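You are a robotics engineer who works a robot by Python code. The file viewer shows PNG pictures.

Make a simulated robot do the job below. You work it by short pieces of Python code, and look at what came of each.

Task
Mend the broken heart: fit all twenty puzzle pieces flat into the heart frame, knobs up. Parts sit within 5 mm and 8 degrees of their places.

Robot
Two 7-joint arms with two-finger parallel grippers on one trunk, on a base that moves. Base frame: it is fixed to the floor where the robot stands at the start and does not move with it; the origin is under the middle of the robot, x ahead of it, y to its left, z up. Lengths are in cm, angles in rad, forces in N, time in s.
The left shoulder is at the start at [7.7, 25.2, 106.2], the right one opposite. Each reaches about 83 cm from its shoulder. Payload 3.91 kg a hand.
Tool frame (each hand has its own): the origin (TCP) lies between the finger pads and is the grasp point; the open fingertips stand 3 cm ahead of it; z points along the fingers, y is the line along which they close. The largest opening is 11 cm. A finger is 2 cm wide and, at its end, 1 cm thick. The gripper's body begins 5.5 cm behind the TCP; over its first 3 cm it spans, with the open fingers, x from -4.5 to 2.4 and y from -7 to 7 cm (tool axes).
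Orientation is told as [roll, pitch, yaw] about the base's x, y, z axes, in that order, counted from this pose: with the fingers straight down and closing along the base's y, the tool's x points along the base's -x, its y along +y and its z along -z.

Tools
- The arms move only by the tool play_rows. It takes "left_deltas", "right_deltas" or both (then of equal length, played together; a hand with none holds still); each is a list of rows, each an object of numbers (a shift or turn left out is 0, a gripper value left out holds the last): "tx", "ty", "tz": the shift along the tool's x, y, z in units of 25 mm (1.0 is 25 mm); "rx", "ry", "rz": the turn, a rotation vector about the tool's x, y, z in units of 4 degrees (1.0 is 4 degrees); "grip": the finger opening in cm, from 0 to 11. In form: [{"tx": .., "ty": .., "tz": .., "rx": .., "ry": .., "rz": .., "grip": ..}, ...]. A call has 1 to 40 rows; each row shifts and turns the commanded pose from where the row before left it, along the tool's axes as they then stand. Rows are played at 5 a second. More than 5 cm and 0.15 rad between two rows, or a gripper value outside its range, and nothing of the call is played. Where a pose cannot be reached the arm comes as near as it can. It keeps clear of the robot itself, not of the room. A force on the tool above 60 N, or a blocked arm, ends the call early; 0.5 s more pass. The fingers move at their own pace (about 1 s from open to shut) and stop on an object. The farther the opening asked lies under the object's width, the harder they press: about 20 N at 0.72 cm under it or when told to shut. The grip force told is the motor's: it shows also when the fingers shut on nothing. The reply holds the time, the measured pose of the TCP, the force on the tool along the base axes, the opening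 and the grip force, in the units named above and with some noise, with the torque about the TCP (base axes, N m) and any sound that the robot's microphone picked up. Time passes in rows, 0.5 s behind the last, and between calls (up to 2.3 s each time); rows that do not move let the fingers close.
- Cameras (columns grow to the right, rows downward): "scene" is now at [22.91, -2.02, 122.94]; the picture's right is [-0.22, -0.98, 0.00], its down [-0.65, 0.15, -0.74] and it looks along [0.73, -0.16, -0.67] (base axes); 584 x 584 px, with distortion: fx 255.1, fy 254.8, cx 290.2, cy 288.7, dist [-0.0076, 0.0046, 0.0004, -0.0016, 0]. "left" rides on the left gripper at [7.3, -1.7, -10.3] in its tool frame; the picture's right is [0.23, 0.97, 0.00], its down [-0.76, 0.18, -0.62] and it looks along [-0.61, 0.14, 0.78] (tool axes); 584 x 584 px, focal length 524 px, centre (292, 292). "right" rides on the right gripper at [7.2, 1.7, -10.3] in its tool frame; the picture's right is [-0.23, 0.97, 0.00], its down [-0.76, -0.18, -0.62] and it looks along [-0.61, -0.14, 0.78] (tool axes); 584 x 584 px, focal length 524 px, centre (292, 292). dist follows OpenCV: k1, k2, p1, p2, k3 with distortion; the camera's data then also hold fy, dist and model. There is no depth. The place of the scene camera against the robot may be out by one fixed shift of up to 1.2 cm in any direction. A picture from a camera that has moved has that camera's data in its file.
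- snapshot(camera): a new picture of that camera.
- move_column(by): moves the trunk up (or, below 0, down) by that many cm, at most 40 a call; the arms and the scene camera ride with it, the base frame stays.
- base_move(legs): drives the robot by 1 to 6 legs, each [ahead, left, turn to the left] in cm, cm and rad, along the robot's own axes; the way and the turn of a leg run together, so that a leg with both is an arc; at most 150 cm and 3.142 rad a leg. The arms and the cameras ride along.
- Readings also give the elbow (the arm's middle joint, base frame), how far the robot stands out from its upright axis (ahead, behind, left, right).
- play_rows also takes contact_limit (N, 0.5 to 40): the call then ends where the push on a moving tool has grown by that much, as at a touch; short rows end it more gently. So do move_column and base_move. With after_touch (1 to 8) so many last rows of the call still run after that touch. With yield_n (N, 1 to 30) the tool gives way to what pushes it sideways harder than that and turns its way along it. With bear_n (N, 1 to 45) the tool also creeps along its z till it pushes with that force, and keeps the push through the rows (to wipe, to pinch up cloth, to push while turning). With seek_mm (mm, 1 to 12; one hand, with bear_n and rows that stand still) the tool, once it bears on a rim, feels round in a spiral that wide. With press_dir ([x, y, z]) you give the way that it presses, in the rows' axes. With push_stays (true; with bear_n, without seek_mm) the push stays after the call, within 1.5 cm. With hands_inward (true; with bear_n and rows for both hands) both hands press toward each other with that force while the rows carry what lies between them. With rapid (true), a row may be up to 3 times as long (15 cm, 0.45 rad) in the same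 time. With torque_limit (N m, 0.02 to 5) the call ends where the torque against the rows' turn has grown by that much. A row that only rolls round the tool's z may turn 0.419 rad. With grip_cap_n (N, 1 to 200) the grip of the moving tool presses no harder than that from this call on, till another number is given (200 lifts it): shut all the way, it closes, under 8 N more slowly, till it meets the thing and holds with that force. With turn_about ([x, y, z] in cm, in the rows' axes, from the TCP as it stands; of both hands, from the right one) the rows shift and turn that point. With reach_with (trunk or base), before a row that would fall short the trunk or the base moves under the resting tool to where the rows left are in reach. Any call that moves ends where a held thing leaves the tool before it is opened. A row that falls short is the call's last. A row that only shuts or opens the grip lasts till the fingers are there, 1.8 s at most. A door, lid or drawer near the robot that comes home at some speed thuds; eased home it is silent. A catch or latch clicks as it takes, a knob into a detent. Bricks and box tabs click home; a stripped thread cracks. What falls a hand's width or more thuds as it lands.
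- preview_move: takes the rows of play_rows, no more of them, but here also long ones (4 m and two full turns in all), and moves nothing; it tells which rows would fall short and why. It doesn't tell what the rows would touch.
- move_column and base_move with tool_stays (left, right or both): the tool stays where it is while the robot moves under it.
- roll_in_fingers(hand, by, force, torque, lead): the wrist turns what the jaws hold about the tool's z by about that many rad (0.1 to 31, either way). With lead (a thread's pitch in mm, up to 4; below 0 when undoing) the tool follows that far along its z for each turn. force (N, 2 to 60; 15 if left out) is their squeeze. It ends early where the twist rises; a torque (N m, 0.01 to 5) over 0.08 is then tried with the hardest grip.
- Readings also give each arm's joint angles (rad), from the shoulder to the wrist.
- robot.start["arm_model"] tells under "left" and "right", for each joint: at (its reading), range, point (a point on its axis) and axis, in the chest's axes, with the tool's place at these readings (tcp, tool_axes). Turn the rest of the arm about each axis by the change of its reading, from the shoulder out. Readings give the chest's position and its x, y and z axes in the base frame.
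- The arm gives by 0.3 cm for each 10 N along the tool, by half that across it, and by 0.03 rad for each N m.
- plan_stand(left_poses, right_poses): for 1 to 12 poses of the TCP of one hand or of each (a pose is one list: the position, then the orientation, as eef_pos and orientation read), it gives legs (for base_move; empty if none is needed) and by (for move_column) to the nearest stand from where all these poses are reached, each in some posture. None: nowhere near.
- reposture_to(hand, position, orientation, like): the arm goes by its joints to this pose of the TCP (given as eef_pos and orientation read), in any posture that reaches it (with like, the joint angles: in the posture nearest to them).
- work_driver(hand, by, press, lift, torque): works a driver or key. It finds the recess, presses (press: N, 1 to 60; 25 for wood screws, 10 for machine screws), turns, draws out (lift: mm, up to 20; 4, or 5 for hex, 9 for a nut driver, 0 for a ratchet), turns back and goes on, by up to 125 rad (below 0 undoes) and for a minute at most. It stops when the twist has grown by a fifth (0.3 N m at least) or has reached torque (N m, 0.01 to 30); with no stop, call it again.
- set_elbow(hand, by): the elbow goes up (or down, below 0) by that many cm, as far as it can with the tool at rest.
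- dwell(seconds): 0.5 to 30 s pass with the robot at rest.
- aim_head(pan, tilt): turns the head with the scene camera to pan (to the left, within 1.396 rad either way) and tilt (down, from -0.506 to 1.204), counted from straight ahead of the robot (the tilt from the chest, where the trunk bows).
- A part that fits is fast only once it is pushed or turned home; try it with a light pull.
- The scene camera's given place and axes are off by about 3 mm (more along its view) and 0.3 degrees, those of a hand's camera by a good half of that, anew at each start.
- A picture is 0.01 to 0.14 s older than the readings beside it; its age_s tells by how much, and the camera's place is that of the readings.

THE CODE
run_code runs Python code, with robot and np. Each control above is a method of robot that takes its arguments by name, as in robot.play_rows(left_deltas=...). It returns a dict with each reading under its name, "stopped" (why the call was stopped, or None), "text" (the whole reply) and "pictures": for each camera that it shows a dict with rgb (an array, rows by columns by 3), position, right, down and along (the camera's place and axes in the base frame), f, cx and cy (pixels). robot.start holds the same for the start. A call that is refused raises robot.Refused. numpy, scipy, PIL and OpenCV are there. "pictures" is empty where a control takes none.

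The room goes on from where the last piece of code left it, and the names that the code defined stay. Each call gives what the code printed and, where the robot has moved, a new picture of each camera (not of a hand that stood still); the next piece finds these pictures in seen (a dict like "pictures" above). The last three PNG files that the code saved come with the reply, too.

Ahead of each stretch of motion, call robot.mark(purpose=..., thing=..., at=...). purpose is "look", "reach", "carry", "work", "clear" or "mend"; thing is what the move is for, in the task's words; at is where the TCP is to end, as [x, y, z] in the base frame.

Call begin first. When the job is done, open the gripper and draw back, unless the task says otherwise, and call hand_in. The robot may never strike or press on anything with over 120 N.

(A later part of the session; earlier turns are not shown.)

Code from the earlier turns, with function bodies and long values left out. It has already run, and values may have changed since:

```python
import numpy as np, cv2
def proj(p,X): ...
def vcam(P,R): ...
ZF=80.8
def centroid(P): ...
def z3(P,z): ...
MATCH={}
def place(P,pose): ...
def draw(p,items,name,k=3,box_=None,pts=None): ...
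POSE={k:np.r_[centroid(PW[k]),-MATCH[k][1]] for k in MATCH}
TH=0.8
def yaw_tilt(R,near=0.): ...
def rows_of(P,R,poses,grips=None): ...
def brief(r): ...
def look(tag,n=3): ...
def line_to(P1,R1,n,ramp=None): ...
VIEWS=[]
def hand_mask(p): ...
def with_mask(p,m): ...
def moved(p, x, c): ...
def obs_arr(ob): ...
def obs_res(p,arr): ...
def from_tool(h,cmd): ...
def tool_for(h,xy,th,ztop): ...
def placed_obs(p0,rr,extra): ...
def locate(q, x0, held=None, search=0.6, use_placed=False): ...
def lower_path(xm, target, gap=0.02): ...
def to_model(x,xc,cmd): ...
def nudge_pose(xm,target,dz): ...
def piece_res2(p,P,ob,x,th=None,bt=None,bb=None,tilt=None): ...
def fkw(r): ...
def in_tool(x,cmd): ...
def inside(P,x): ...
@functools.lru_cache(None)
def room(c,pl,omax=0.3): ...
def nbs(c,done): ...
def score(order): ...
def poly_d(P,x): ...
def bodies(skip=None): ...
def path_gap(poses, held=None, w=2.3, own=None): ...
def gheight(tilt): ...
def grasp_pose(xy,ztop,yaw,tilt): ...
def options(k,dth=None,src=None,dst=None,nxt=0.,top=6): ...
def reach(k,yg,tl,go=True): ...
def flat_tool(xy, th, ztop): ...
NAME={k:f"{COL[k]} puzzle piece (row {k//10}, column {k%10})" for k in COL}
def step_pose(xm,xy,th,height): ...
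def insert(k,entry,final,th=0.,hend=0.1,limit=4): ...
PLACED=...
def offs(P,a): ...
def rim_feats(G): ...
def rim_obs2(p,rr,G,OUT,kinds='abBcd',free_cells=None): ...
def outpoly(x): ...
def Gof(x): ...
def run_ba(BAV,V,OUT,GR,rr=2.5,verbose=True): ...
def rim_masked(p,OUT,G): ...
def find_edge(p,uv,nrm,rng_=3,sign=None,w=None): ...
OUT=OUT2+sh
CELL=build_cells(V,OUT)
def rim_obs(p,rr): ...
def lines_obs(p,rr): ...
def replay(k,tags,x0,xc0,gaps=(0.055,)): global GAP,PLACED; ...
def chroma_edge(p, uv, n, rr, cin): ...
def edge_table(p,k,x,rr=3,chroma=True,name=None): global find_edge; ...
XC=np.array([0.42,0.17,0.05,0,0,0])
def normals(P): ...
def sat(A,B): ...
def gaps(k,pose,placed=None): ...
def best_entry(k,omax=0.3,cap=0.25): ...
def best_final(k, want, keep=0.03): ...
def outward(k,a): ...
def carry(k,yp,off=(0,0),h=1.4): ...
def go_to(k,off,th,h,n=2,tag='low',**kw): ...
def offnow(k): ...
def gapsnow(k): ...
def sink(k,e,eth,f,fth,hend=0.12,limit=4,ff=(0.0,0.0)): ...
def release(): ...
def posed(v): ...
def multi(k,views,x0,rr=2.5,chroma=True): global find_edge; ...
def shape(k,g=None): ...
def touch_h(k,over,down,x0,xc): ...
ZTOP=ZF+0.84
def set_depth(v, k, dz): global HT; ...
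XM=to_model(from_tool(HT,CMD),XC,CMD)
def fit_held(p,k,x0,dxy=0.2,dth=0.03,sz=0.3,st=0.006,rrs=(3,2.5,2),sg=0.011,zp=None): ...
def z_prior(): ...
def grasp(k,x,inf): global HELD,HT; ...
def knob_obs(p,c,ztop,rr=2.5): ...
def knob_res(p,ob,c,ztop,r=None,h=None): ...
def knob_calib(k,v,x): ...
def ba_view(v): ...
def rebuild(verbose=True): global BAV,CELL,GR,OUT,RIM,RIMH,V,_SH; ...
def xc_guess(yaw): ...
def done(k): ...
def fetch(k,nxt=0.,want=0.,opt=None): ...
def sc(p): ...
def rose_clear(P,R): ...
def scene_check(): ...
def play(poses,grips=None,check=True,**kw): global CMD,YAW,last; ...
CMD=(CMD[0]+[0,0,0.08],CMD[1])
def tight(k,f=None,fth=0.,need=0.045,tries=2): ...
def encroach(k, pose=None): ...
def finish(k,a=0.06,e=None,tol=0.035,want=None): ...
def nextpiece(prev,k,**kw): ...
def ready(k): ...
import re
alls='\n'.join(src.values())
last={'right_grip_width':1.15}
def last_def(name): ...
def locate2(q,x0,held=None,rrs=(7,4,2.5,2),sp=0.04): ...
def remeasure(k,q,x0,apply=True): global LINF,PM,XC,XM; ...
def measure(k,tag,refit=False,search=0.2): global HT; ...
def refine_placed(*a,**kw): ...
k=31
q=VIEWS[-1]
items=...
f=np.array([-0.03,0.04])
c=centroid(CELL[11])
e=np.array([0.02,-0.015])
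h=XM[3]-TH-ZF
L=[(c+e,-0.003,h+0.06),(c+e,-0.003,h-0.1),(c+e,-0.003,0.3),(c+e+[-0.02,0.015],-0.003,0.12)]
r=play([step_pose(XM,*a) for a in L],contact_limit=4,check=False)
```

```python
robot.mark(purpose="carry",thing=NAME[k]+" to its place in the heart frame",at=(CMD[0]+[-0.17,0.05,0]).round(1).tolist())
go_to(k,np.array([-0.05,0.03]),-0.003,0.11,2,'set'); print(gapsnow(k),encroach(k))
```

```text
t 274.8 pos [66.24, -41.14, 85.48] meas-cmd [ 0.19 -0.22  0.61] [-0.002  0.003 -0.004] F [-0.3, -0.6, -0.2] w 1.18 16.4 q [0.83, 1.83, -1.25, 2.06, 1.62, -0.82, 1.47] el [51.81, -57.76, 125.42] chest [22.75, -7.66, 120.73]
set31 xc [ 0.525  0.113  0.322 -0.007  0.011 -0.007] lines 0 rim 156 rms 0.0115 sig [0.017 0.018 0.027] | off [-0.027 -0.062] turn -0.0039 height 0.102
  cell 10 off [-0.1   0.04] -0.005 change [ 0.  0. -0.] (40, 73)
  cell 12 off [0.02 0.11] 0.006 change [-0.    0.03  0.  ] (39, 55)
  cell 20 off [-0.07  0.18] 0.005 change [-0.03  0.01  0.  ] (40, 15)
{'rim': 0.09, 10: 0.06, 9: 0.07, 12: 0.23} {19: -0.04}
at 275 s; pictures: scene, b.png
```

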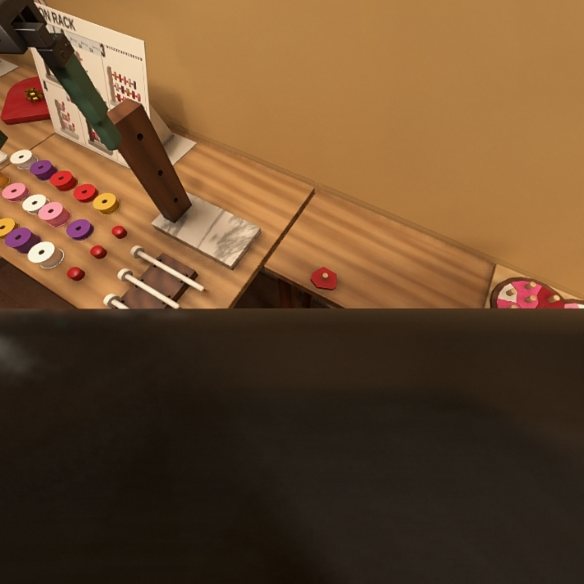

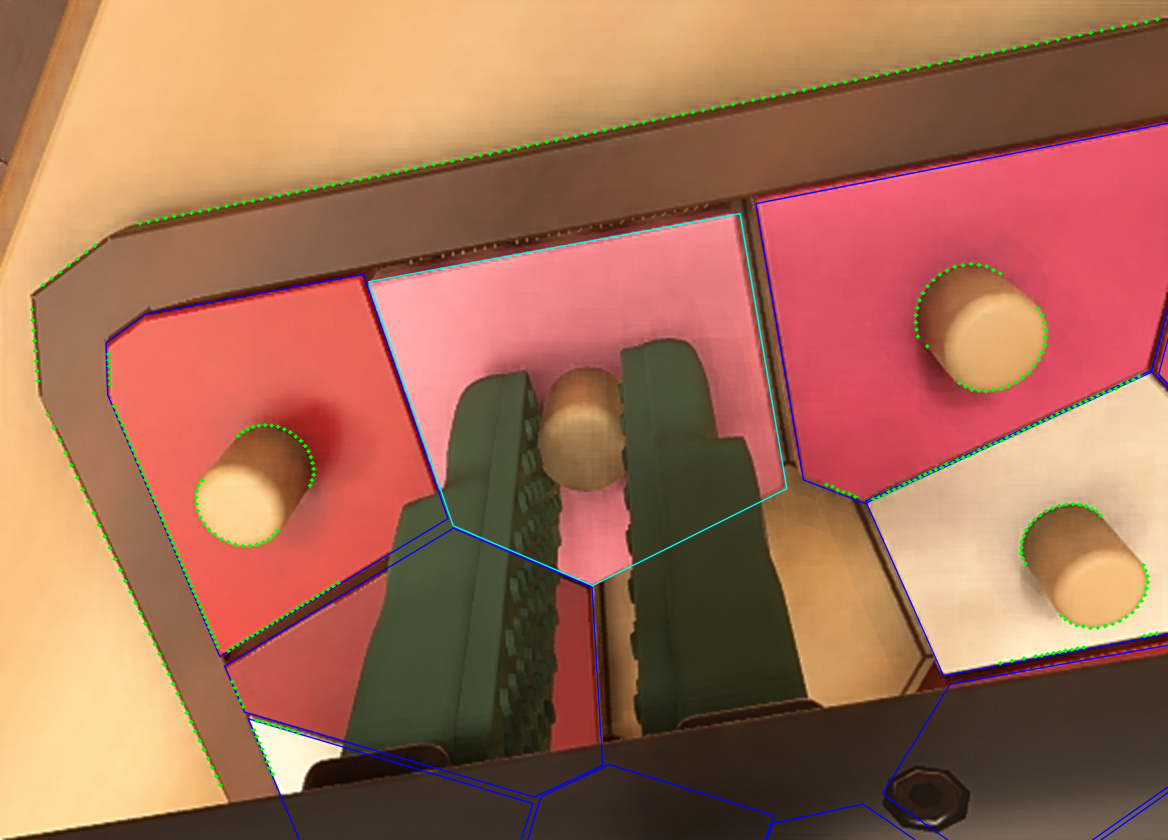

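```python
for q in VIEWS[-12:]: print(q['tag'],(fkw(q['rd'])[0]-q['cmd'][0]).round(2),q.get('xc',np.zeros(3))[:3].round(2))
PLACED[31]=np.r_[XM[:3],ZTOP]; print(best_entry(12)); del PLACED[31]
print({MATCH[a][0]:(b[:2]-centroid(CELL[MATCH[a][0]])).round(2).tolist() for a,b in PLACED.items()})
print(CELL[19].round(2).tolist())
```

```text
over23 [ 0.09 -0.13  0.22] [0.38 0.02 0.16]
down23 [ 0.04 -0.11  0.19] [ 0.38 -0.04  0.1 ]
hover22 [-0.04  0.03  0.12] [0. 0. 0.]
grasp22 [-0.17 -0.01  0.12] [0. 0. 0.]
over22 [ 0.04 -0.11  0.07] [ 0.47 -0.06 -0.01]
down22 [ 0.07 -0.02  0.19] [0.47 0.   0.06]
hover31 [ 0.05 -0.16  0.09] [0. 0. 0.]
grasp31 [-0.05 -0.16  0.1 ] [0. 0. 0.]
over31 [ 0.02 -0.12  0.14] [0.48 0.29 0.14]
down31 [-0.04 -0.17  0.4 ] [0.38 0.22 0.38]
down31b [ 0.09 -0.12  0.39] [0.5  0.2  0.33]
set31 [ 0.04 -0.18  0.4 ] [0.53 0.11 0.32]
(array([0.053, 0.098]), np.float64(1.8307000524636445e-06), {18: 0.08, 9: 0.23, 12: 0.1, 20: 0.09, 17: 0.17, 16: 0.15, 11: 0.09})
{18: [-0.02, 0.08], 5: [0.14, -0.03], 7: [-0.03, 0.09], 8: [0.0, -0.09], 6: [-0.02, -0.03], 10: [-0.1, 0.04], 9: [-0.03, -0.04], 1: [0.11, 0.07], 4: [0.01, 0.0], 14: [-0.07, 0.09], 13: [0.04, 0.12], 15: [0.16, 0.18], 12: [0.02, 0.11], 20: [-0.07, 0.18], 2: [0.11, 0.17], 3: [0.05, 0.07], 17: [0.01, -0.1], 16: [0.09, 0.18]}
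[[73.91, -41.3], [70.63, -39.57], [69.56, -39.81], [68.12, -43.02], [70.42, -46.02], [73.62, -45.19], [74.66, -43.82]]
at 275 s; pictures: none, as the robot has not moved
```

```python
CMD=(CMD[0]+[0,0,0.25],CMD[1]); XC[2]-=0.25
k=12; d=(-POSE[k][2]+np.pi)%(2*np.pi)-np.pi
nextpiece(31,k,opt=(0,2.05,-0.15,round(2.05+d,2)))
```

```text
placed 31 in 11 [-0.027 -0.062] -0.0039 {'rim': 0.09, 10: 0.06, 9: 0.07, 12: 0.23} count 19
scene {}
plan (0, 2.05, -0.15, np.float64(-0.38))
reach 12 28 rows, bow 0 gap (0.54, ('finger-knob', 31, 0))
t 281.1 pos [60.1, 6.02, 88.24] meas-cmd [ 0.14 -0.09  0.2 ] [-0.001  0.006  0.004] F [0.3, -0.5, -0.4] w 2.27 0.2 q [1.54, 0.36, -1.53, 1.78, 1.2, -1.7, -0.11] el [67.29, -20.97, 108.55] chest [22.74, -7.66, 120.73]
seen [60.367  5.367  2.408 80.276 -0.004  0.   ] expected [60.399  5.26   2.426] 114 0.0201
t 282.7 pos [60.31, 5.48, 83.99] meas-cmd [ 0.11 -0.21  0.23] [0.001 0.003 0.002] F [1.2, 0.3, 3.4] w 1.19 15.6 q [1.47, 0.36, -1.57, 1.74, 1.12, -1.64, -0.13] el [66.57, -21.82, 106.61] chest [22.74, -7.66, 120.73]
held [60.339  5.475  2.419 80.365 -0.002 -0.001] by size 80.30 by table 80.38 99 0.0056 -0.001
carry 12 26 rows, bow 0 gap (1.12, ('piece-knob', 13, 20))
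t 288.1 pos [71.42, -43.11, 86.56] meas-cmd [ 0.18 -0.06  0.17] [-0.004  0.005 -0.002] F [0.1, -0.6, -0.1] w 1.19 16.1 q [1.18, 1.75, -1.4, 1.88, 1.66, -1.09, 0.98] el [52.27, -58.06, 121.89] chest [22.93, -7.52, 120.38]
in hand [-0.003 -0.027 -0.002  0.007] [0.003 0.005] 104 0.0103 0.014
search [ 0.05 -0.1 ] 233
over12 xc [ 0.486  0.167  0.075 -0.005  0.006 -0.006] lines 0 rim 6 rms 0.0166 sig [0.018 0.017 0.024] | off [0.104 0.012] turn -0.0064 height 1.480
  cell 18 off [ 0.02 -0.03] 0.004 change [ 0.03 -0.11  0.  ] (9, 19)
  cell 7 off [-0.03  0.09] -0.014 change [ 0.  0. -0.] (36, 49)
  cell 8 off [-0.05 -0.02] -0.013 change [-0.05  0.07 -0.  ] (40, 74)
  cell 9 off [ 0.02 -0.11] -0.006 change [ 0.04 -0.07 -0.  ] (29, 70)
  cell 15 off [0.16 0.19] 0.010 change [0.   0.01 0.  ] (18, 18)
  cell 12 off [-0.01  0.13] 0.005 change [-0.04  0.02 -0.  ] (22, 30)
  cell 20 off [-0.07  0.17] 0.003 change [ 0.01 -0.01 -0.  ] (39, 88)
  cell 16 off [0.13 0.18] -0.006 change [ 0.04 -0.   -0.01] (29, 25)
  cell 11 off [-0.05 -0.03] 0.000 change [-0.02  0.03  0.  ] (11, 38)
entry [0.037 0.04 ] 1.3317508743935022e-05 {18: 0.14, 9: 0.18, 12: 0.19, 20: 0.15, 17: 0.14, 16: 0.2, 11: 0.14} now {18: 0.09, 9: 0.23, 12: 0.22, 20: 0.13, 17: 0.07, 16: 0.16, 11: 0.2}
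at 288 s; pictures: scene, right, a.png, b.png
```

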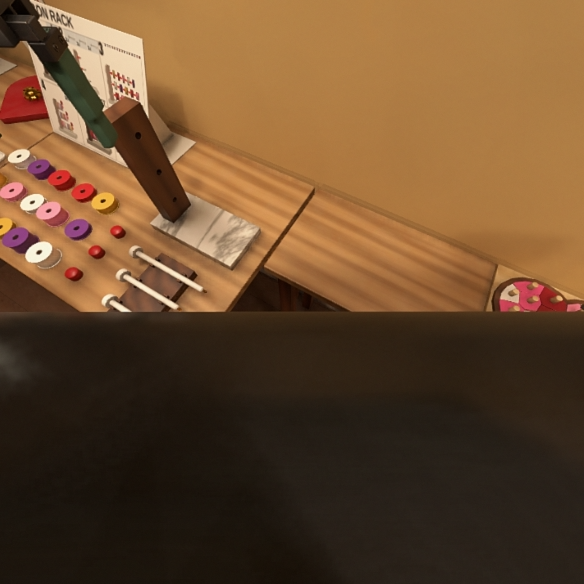

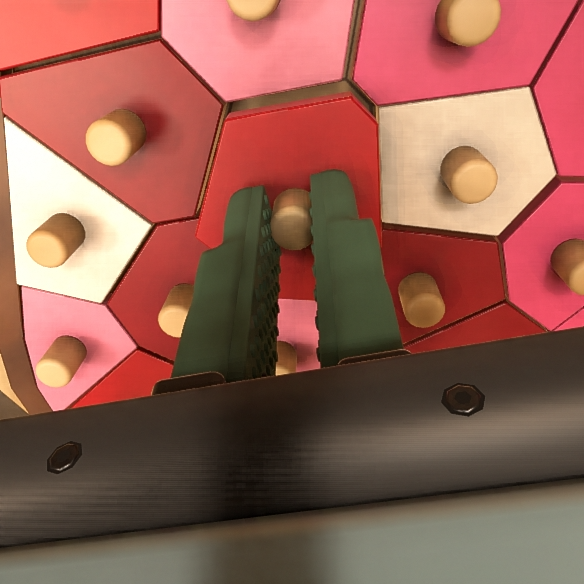

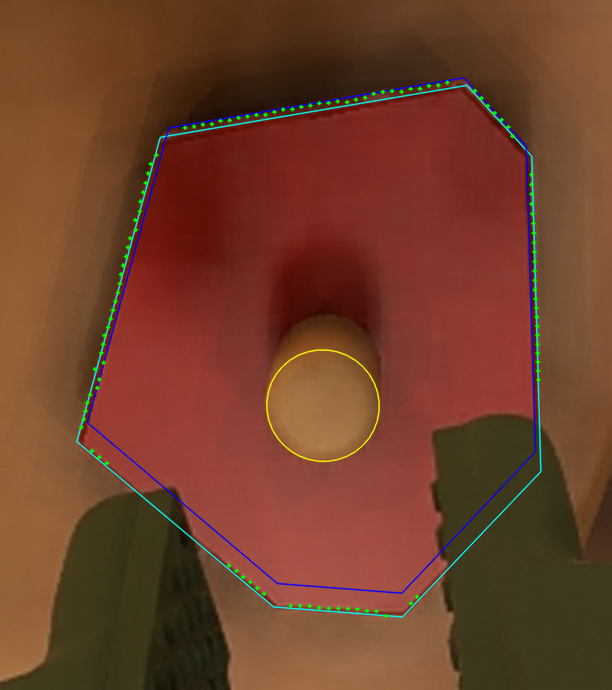

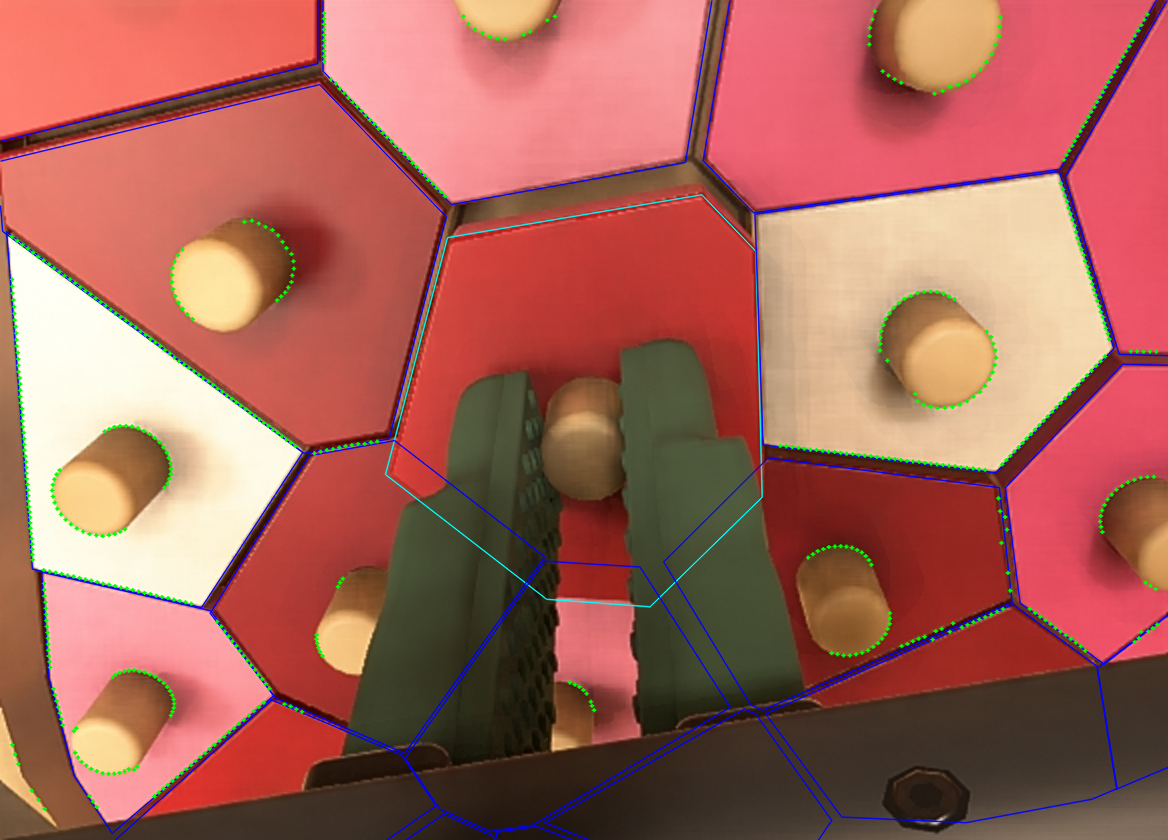

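```python
PLACED[45][:2]=centroid(CELL[18])+[-0.02,0.06]; PLACED[34][:2]=centroid(CELL[9])+[-0.02,-0.06]
print(best_entry(k))
e=np.array([0.04,0.065]); sink(k,e,0.0,e,0.0,hend=0.10); print(gapsnow(k))
```

```text
(array([0.027, 0.092]), np.float64(6.295494925688912e-05), {18: 0.1, 9: 0.21, 12: 0.13, 20: 0.11, 17: 0.18, 16: 0.2, 11: 0.11})
t 289.6 pos [71.38, -43.19, 85.11] meas-cmd [ 0.2 -0.2  0.1] [-0.004  0.001 -0.   ] F [-0.1, -0.9, 0.3] w 1.19 15.9 q [1.17, 1.73, -1.42, 1.86, 1.65, -1.05, 0.97] el [52.75, -57.66, 121.64] chest [22.95, -7.52, 120.38]
down12 xc [ 0.562  0.119  0.089  0.     0.003 -0.002] lines 0 rim 0 rms 0.0163 sig [0.017 0.018 0.024] | off [0.12  0.022] turn 0.0041 height 0.113
  cell 18 off [ 0.   -0.01] 0.005 change [ 0.02 -0.07  0.  ] (15, 22)
  cell 7 off [-0.04  0.12] -0.011 change [-0.01  0.03  0.  ] (30, 18)
  cell 8 off [-0.07  0.01] -0.014 change [-0.02  0.03 -0.  ] (32, 25)
  cell 9 off [-0.   -0.09] -0.010 change [ 0.02 -0.03 -0.  ] (32, 65)
  cell 12 off [0.01 0.1 ] 0.002 change [ 0.03 -0.03 -0.  ] (19, 74)
  cell 20 off [-0.07  0.2 ] 0.003 change [ 0.    0.03 -0.  ] (40, 95)
  cell 16 off [0.12 0.18] -0.008 change [-0.  0. -0.] (18, 22)
  cell 11 off [-0.09 -0.02] 0.003 change [-0.04  0.01  0.  ] (12, 41)
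{18: 0.09, 9: 0.23, 12: 0.19, 20: 0.16, 17: 0.07, 16: 0.12, 11: 0.26}
at 290 s; pictures: scene, right, b.png
```

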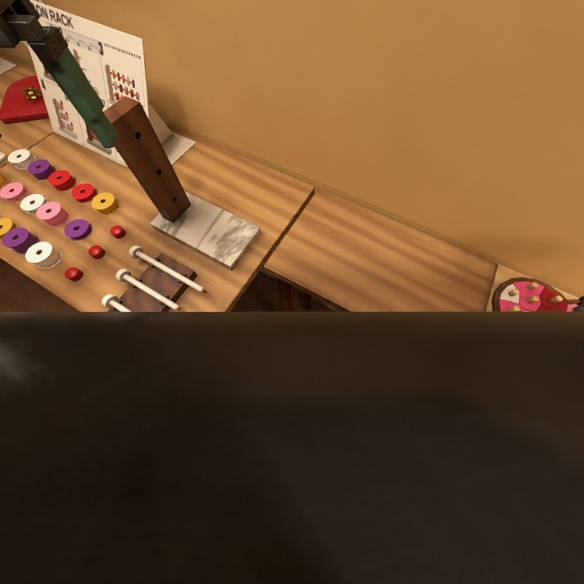

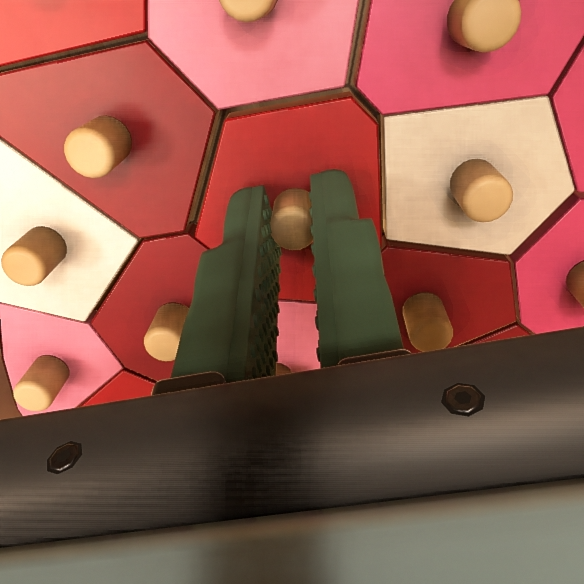

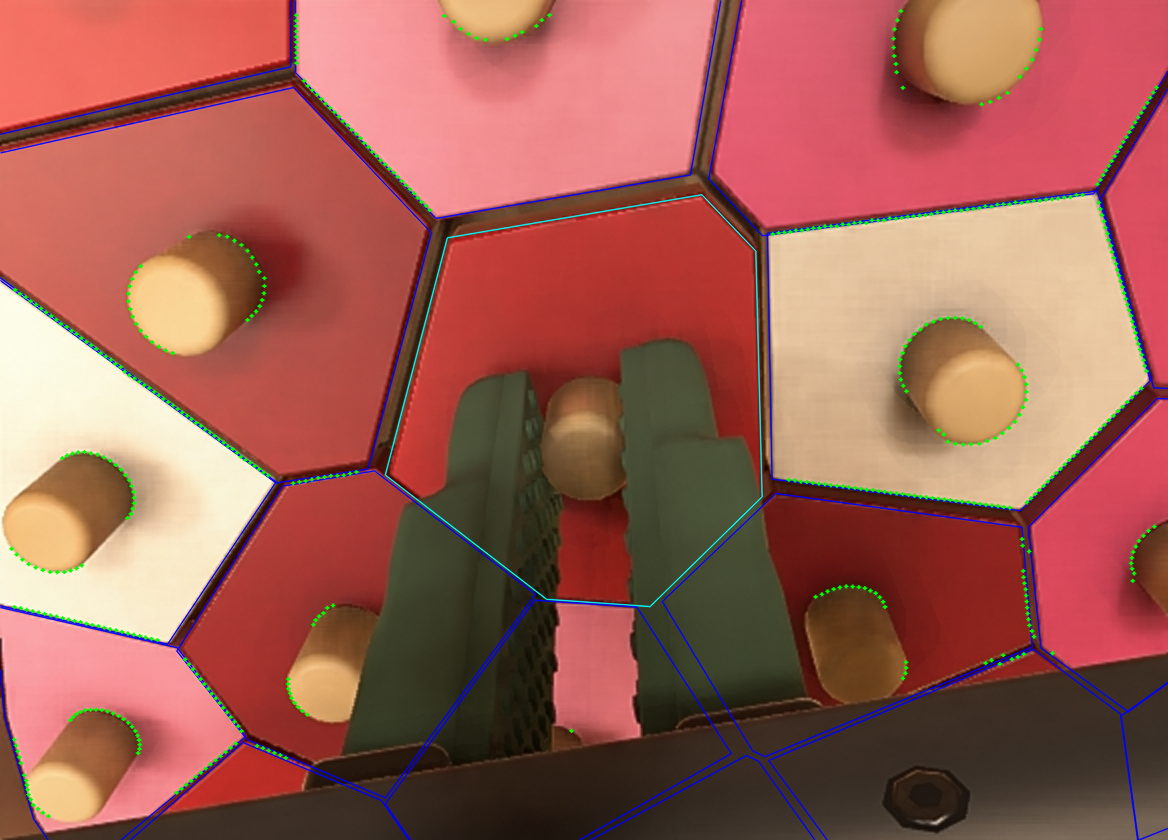

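```python
done(12)
from scipy.spatial.transform import Rotation as Rot, Slerp
P0,R0=CMD; P1=np.array([58.,-41,105]); R1=grasp_pose(P1[:2],90,0.0,0.0)[1]
robot.mark(purpose="clear",thing="the mended heart",at=P1.tolist())
sl=Slerp([0,1],Rot.from_matrix([R0,R1])); A=P0+[0,0,3.6]; C=P0+[0,0,13]
ps=[CMD,(P0+[0,0,0.5],R0),(P0+[0,0,1.8],R0),(A,R0)]; gr=[2.3,None,None,None]
for i,t in enumerate([0.12,0.26,0.41,0.56,0.70,0.82,0.92,0.98,1.0]):
    ps.append(((1-t)**2*A+2*t*(1-t)*C+t*t*P1,sl(t).as_matrix())); gr.append(11 if i==1 else None)
print(path_gap(ps[1:]))
r=play(ps,gr); brief(r)
q=look('final',n=5)
```

```text
placed 12 in 19 [0.12  0.022] 0.0041 {18: 0.09, 9: 0.23, 12: 0.19, 20: 0.16, 17: 0.07, 16: 0.12, 11: 0.26} count 20
(0.5, ('finger-knob', 12, 0))
t 292.9 pos [58.3, -40.99, 105.45] meas-cmd [0.3  0.01 0.45] [ 0.02   0.153 -0.361] F [-0.4, 1.6, 0.6] w 10.95 0.0 q [1.42, 2.25, -1.16, 2.44, 1.92, -1.43, 1.08] el [37.17, -60.3, 129.96] chest [22.88, -7.62, 120.89]
at 293 s; pictures: scene, right
```

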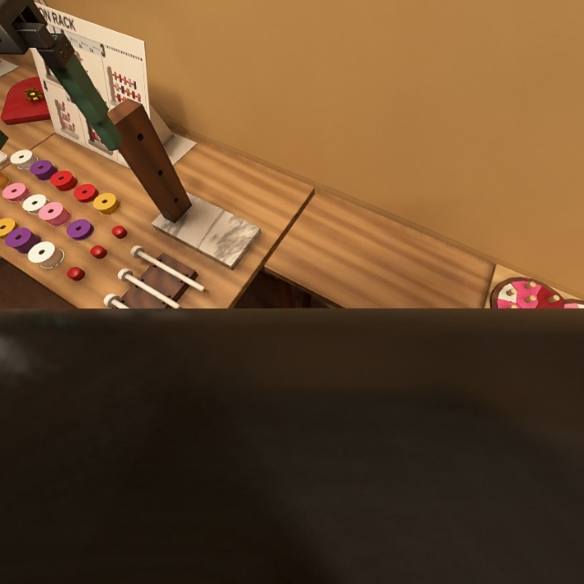

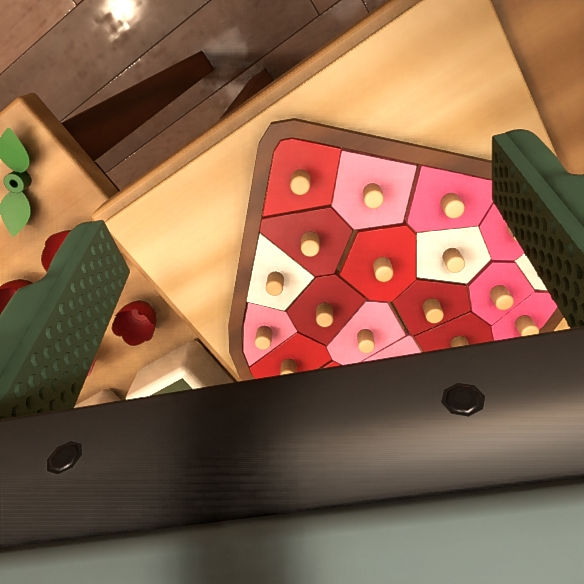

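```python
for nm in ['R0','P0','P1','A','C','Rot']:
    print(nm,[l.strip()[:100] for l in alls.split('\n') if re.search(r'(?<![\w.])'+nm+r'\s*=[^=]',l) and not l.startswith(' ')][:3])
R0=np.diag([-1.,1,-1]); brief(last); print(yaw_tilt(CMD[1],-0.38)); YAW=yaw_tilt(CMD[1],-0.38)[0]
from PIL import Image
s=robot.snapshot(camera='scene')['pictures']['scene']['rgb']; Image.fromarray(s[255:320,480:584]).resize((832,520),Image.LANCZOS).save('a.png')
# which knobs would be seen from candidate end poses
for P,yw,tl in (((58,-41,105),0,0),((58,-41,105),-0.1,0.1),((57,-41,107),-0.1,0.1)):
    v=vcam(np.array(P,float),grasp_pose(P[:2],90,yw,tl)[1]); u=proj(v,z3(OUT,81.5)); print(P,yw,tl,u.min(0).round(),u.max(0).round(),(u[:,1]-(418-0.16*u[:,0])).max().round())
```

```text
R0 ['R0=np.diag([-1.,1,-1])']
P0 []
P1 []
A []
C []
Rot []
t 292.9 pos [58.3, -40.99, 105.45] meas-cmd [0.3  0.01 0.45] [-0.006  0.006  0.   ] F [-0.4, 1.6, 0.6] w 10.95 0.0 q [1.42, 2.25, -1.16, 2.44, 1.92, -1.43, 1.08] el [37.17, -60.3, 129.96] chest [22.88, -7.62, 120.89]
(np.float64(-0.3611373474010104), np.float64(-0.15))
(58, -41, 105) 0 0 [148.  81.] [476. 359.] -18.0
(58, -41, 105) -0.1 0.1 [165.  45.] [494. 324.] -50.0
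(57, -41, 107) -0.1 0.1 [174.  50.] [488. 315.] -59.0
at 293 s; pictures: a.png
```

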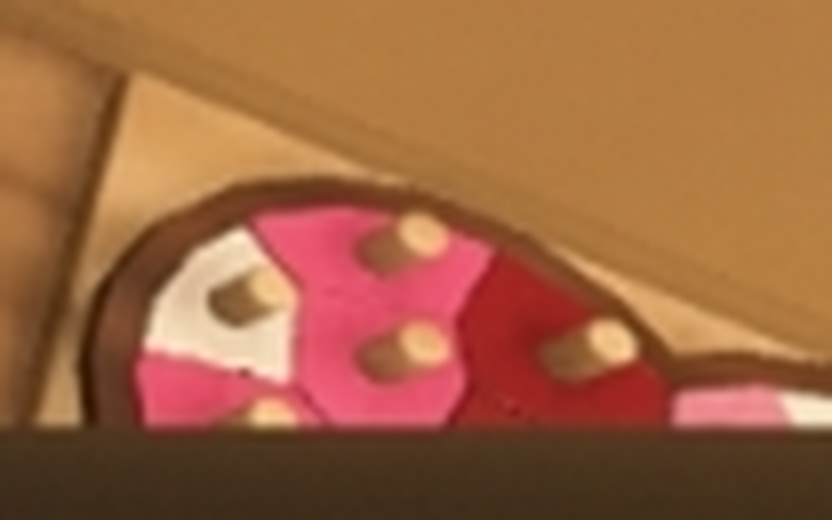

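```python
Pe=np.array([57.,-41,106]); Re=grasp_pose(Pe[:2],90,-0.05,0.05)[1]
robot.mark(purpose="look",thing="the mended heart",at=Pe.tolist())
r=play(line_to(Pe,Re,4)); brief(r)
q=look('final2',n=5)
Image.fromarray(np.clip(q['rgb'],0,255).astype(np.uint8)[30:370,130:520]).resize((1170,1020),Image.LANCZOS).save('a.png')
```

```text
Traceback (most recent call last):
  File "code130", line 3, in <module>
    r=play(line_to(Pe,Re,4)); brief(r)
RuntimeError: right hand would fall short: row 3, 4 (row 3: joint 4 at its end (1 is at the shoulder); short by 0.6 cm and 0.14 rad; the last pose is in reach with the trunk moved by -10.0 cm; with reach_with the robot looks for a place from which the rows are in reach)
at 293 s; pictures: scene
```

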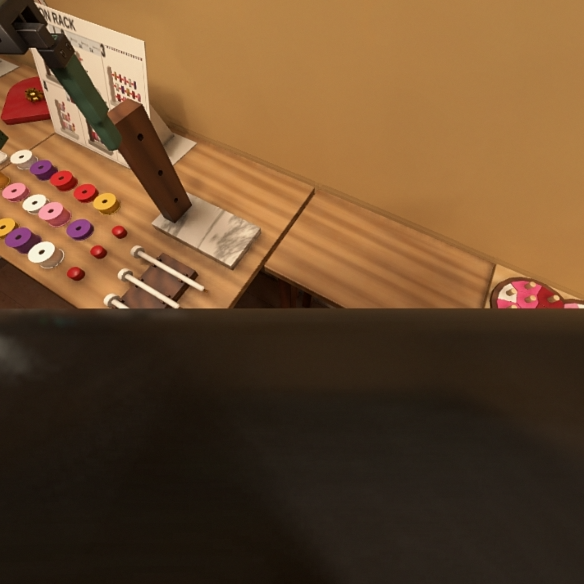

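```python
for P,yw,tl in (((61,-42,105.5),-0.1,0.0),((62,-42,106),-0.15,0.0),((64,-42,106),-0.2,-0.05),((66,-42.5,107),-0.25,-0.12),((63,-42.5,106),-0.1,-0.05)):
    P=np.array(P,float); Re=grasp_pose(P[:2],90,yw,tl)[1]; v=vcam(P,Re); u=proj(v,z3(OUT,81.5))
    print(P,yw,tl,u.min(0).round(),u.max(0).round(),(u[:,1]-(418-0.16*u[:,0])).max().round(),robot.preview_move(right_deltas=rows_of(*CMD,line_to(P,Re,4),None))['text'][:90])
```

```text
[ 61.  -42.  105.5] -0.1 0.0 [167.  28.] [509. 333.] -41.0 every row is in reach
[ 62. -42. 106.] -0.15 0.0 [173.  11.] [515. 322.] -50.0 every row is in reach
[ 64. -42. 106.] -0.2 -0.05 [174.   1.] [523. 325.] -47.0 every row is in reach
[ 66.  -42.5 107. ] -0.25 -0.12 [183.  -4.] [529. 326.] -45.0 every row is in reach
[ 63.  -42.5 106. ] -0.1 -0.05 [167.  10.] [514. 330.] -43.0 every row is in reach
at 293 s; pictures: scene
```

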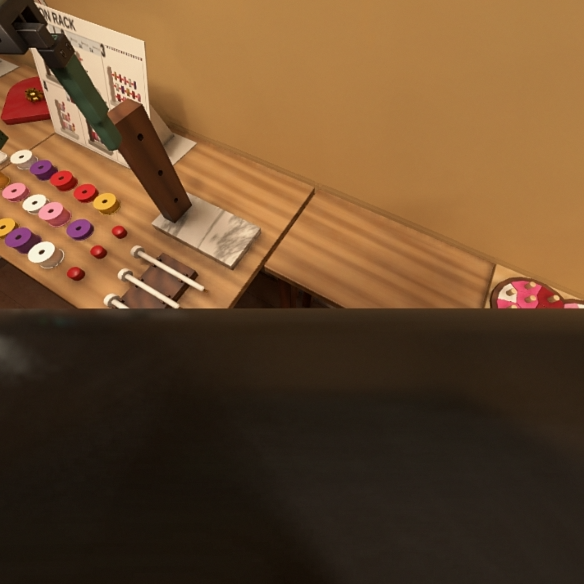

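```python
Pe=np.array([61.,-41.5,106]); Re=grasp_pose(Pe[:2],90,-0.08,0.0)[1]
robot.mark(purpose="look",thing="the mended heart",at=Pe.tolist())
r=play(line_to(Pe,Re,4)); brief(r)
q=look('final2',n=5)
Image.fromarray(np.clip(q['rgb'],0,255).astype(np.uint8)[0:370,130:540]).resize((1230,1110),Image.LANCZOS).save('a.png')
```

```text
t 294.0 pos [61.26, -41.64, 106.22] meas-cmd [ 0.26 -0.14  0.22] [-0.     0.008  0.005] F [-0.1, 0.4, -0.1] w 10.95 0.0 q [1.46, 2.22, -1.13, 2.42, 1.81, -1.43, 0.84] el [37.69, -60.59, 129.0] chest [22.89, -7.61, 120.86]
at 294 s; pictures: scene, right, a.png
```

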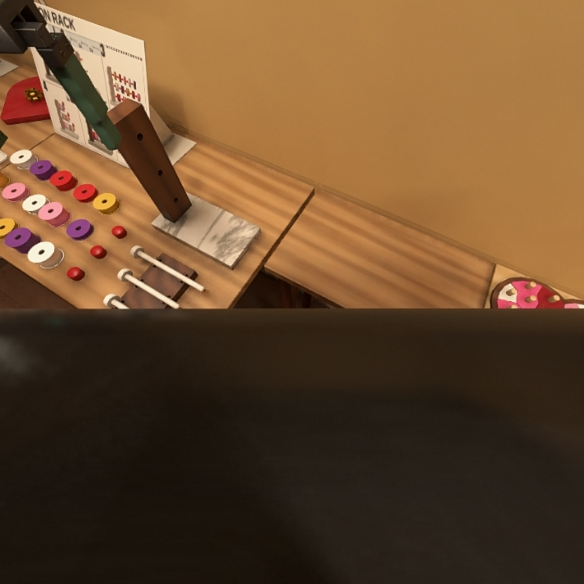

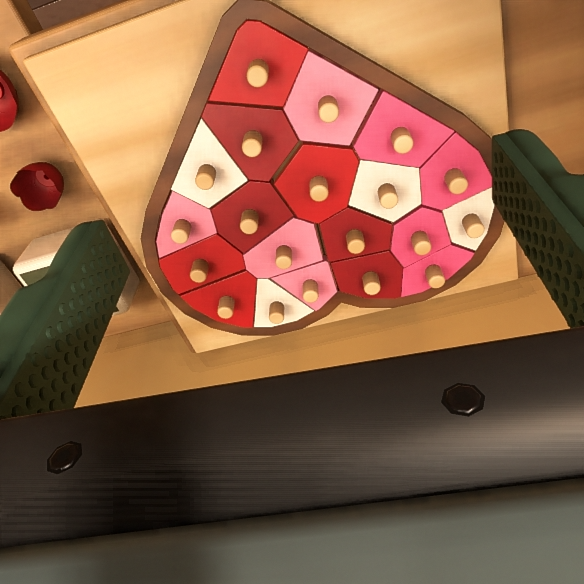

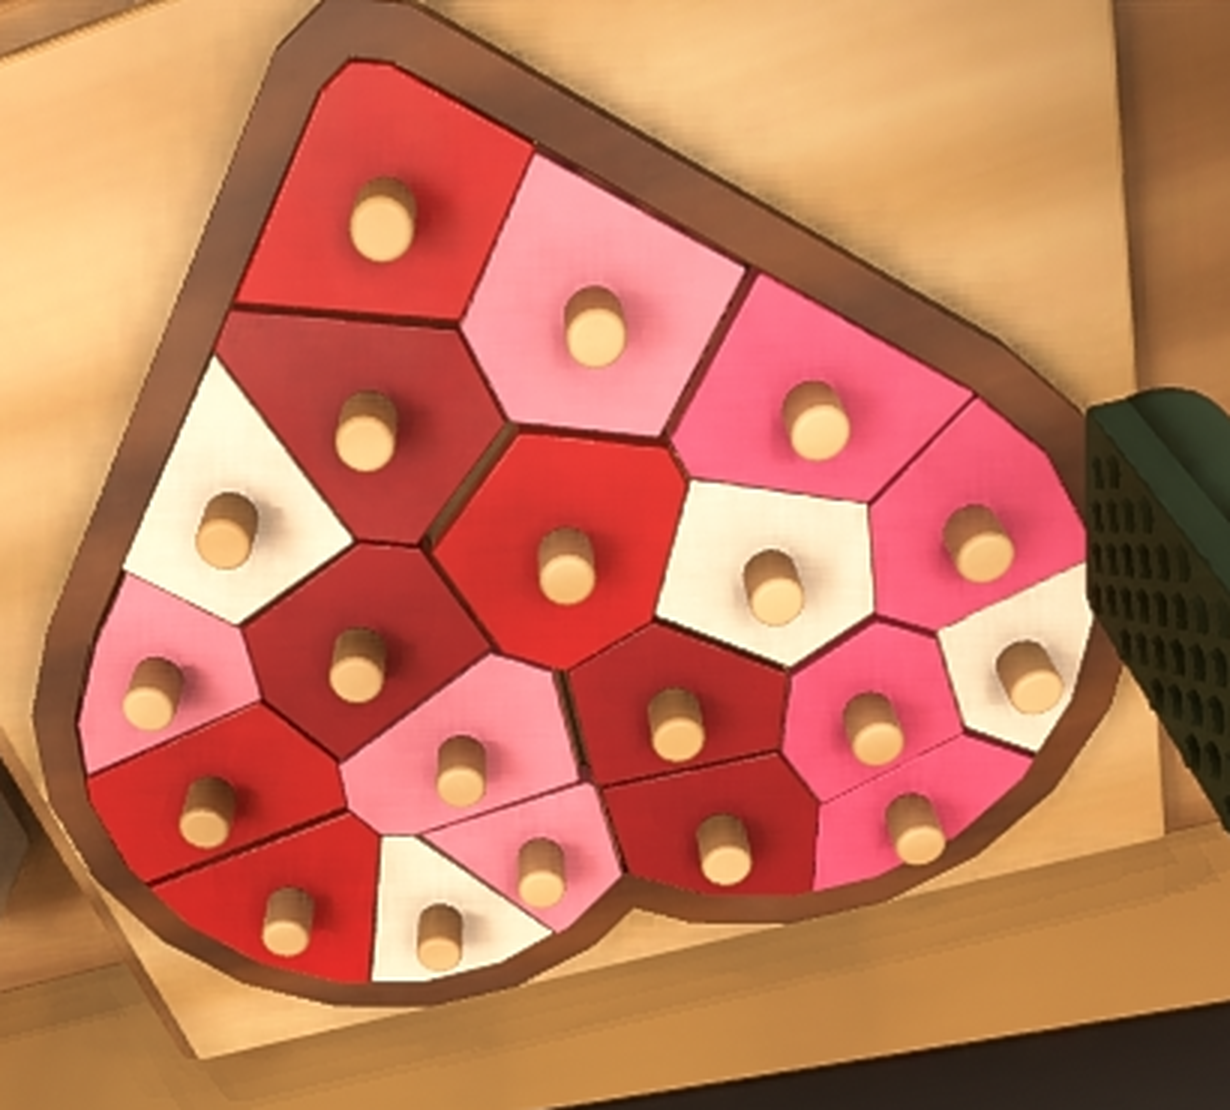

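```python
x0=np.r_[0.5,0.0,0.15,0,0.006,0.003]
best=None
for dx in (-0.3,0,0.3):
    pm,xc,inf=locate2(q,x0+[dx,0,0,0,0,0],rrs=(9,6,4,2.5,2),sp=0.08); n_=sum(sum(v) for v in inf['n'].values())+inf['nr']
    print(dx,xc,inf['nr'],n_,round(inf['rms'],4))
    if best is None or n_>best[0]: best=(n_,pm,xc,inf)
_,pm,xc,inf=best
for a,y in sorted(inf['Y'].items(),key=lambda t:MATCH[t[0]][0]):
    o=y[:2]-centroid(CELL[MATCH[a][0]]); print('cell',MATCH[a][0],'off %.1f mm'%(10*np.linalg.norm(o)),'turn %.1f deg'%np.degrees(y[2]),inf['n'][a])
draw(pm,[(z3(place(shape(a),y),ZTOP),(0,255,255)) for a,y in inf['Y'].items()],'a.png',3,box_=[130,0,540,370],pts=inf['pts'])
```

```text
-0.3 [ 0.504  0.064  0.152 -0.001  0.005  0.004] 134 1236 0.0377
0 [ 0.63   0.081  0.294 -0.     0.011  0.003] 135 1306 0.0343
0.3 [ 0.66   0.092  0.316 -0.     0.012  0.002] 135 1326 0.0334
cell 1 off 1.1 mm turn 0.1 deg (40, 11)
cell 2 off 2.2 mm turn 0.2 deg (40, 16)
cell 3 off 0.6 mm turn -0.4 deg (35, 14)
cell 4 off 0.3 mm turn 0.2 deg (36, 7)
cell 5 off 1.2 mm turn 0.1 deg (40, 13)
cell 6 off 0.5 mm turn 0.4 deg (40, 20)
cell 7 off 0.7 mm turn -0.6 deg (40, 17)
cell 8 off 0.7 mm turn -0.8 deg (40, 24)
cell 9 off 1.7 mm turn -0.3 deg (40, 41)
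cell 10 off 1.1 mm turn -0.2 deg (38, 22)
cell 11 off 1.3 mm turn 0.4 deg (40, 31)
cell 12 off 0.9 mm turn -0.0 deg (40, 31)
cell 13 off 1.1 mm turn 0.1 deg (40, 17)
cell 14 off 1.1 mm turn 0.5 deg (40, 9)
cell 15 off 2.2 mm turn 0.7 deg (40, 12)
cell 16 off 2.5 mm turn -0.6 deg (40, 16)
cell 17 off 1.1 mm turn 0.5 deg (40, 14)
cell 18 off 0.8 mm turn 0.2 deg (40, 31)
cell 19 off 2.2 mm turn -0.2 deg (40, 35)
cell 20 off 1.8 mm turn 0.2 deg (40, 21)
at 294 s; pictures: a.png
```

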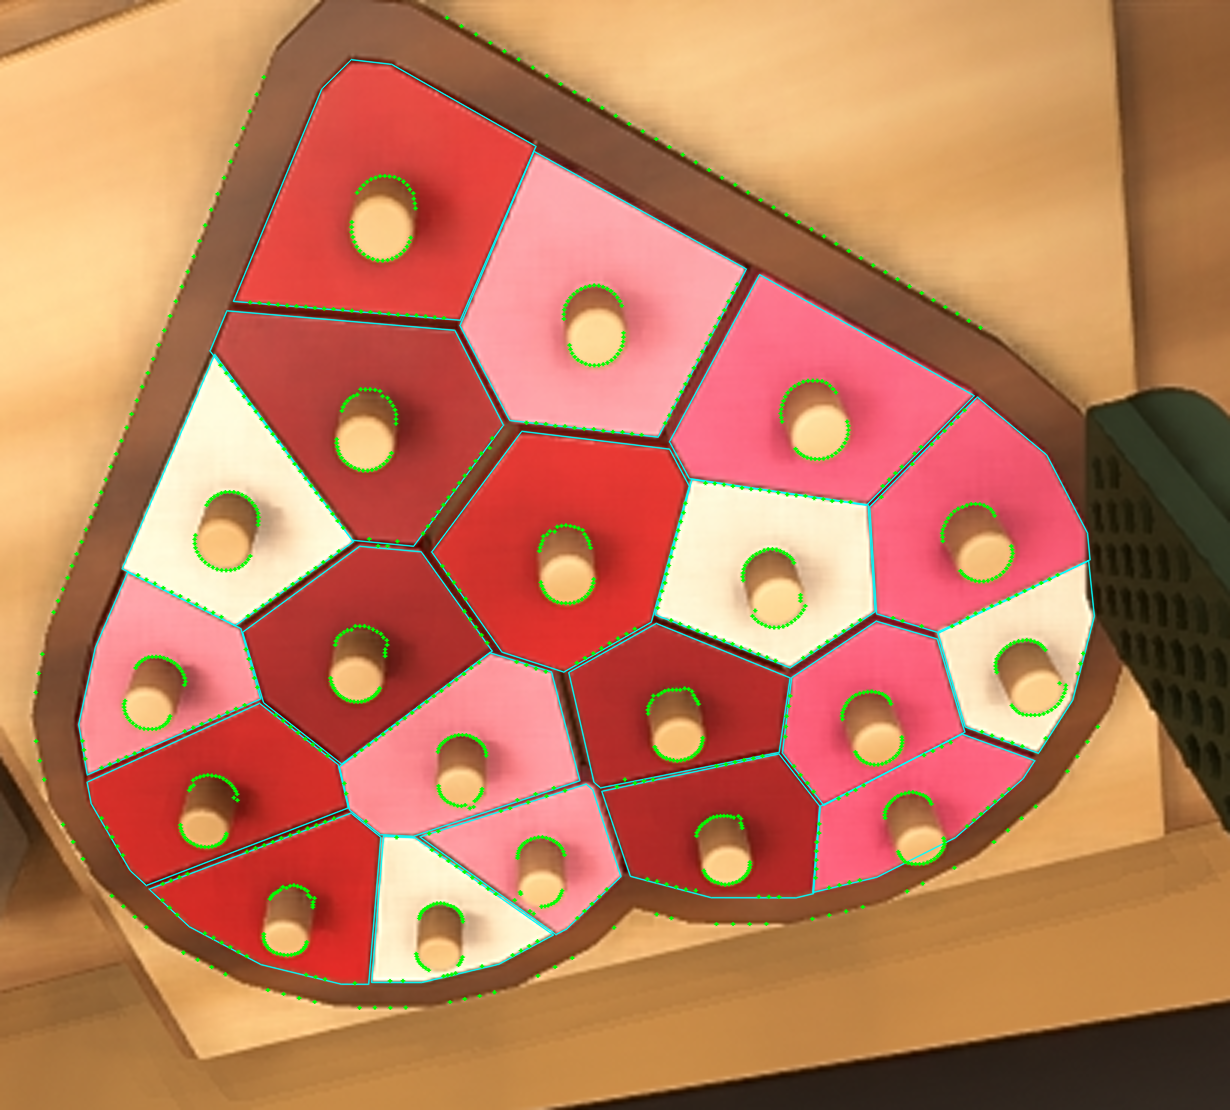

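Request:
hand_in()

```text
Handed in.
```

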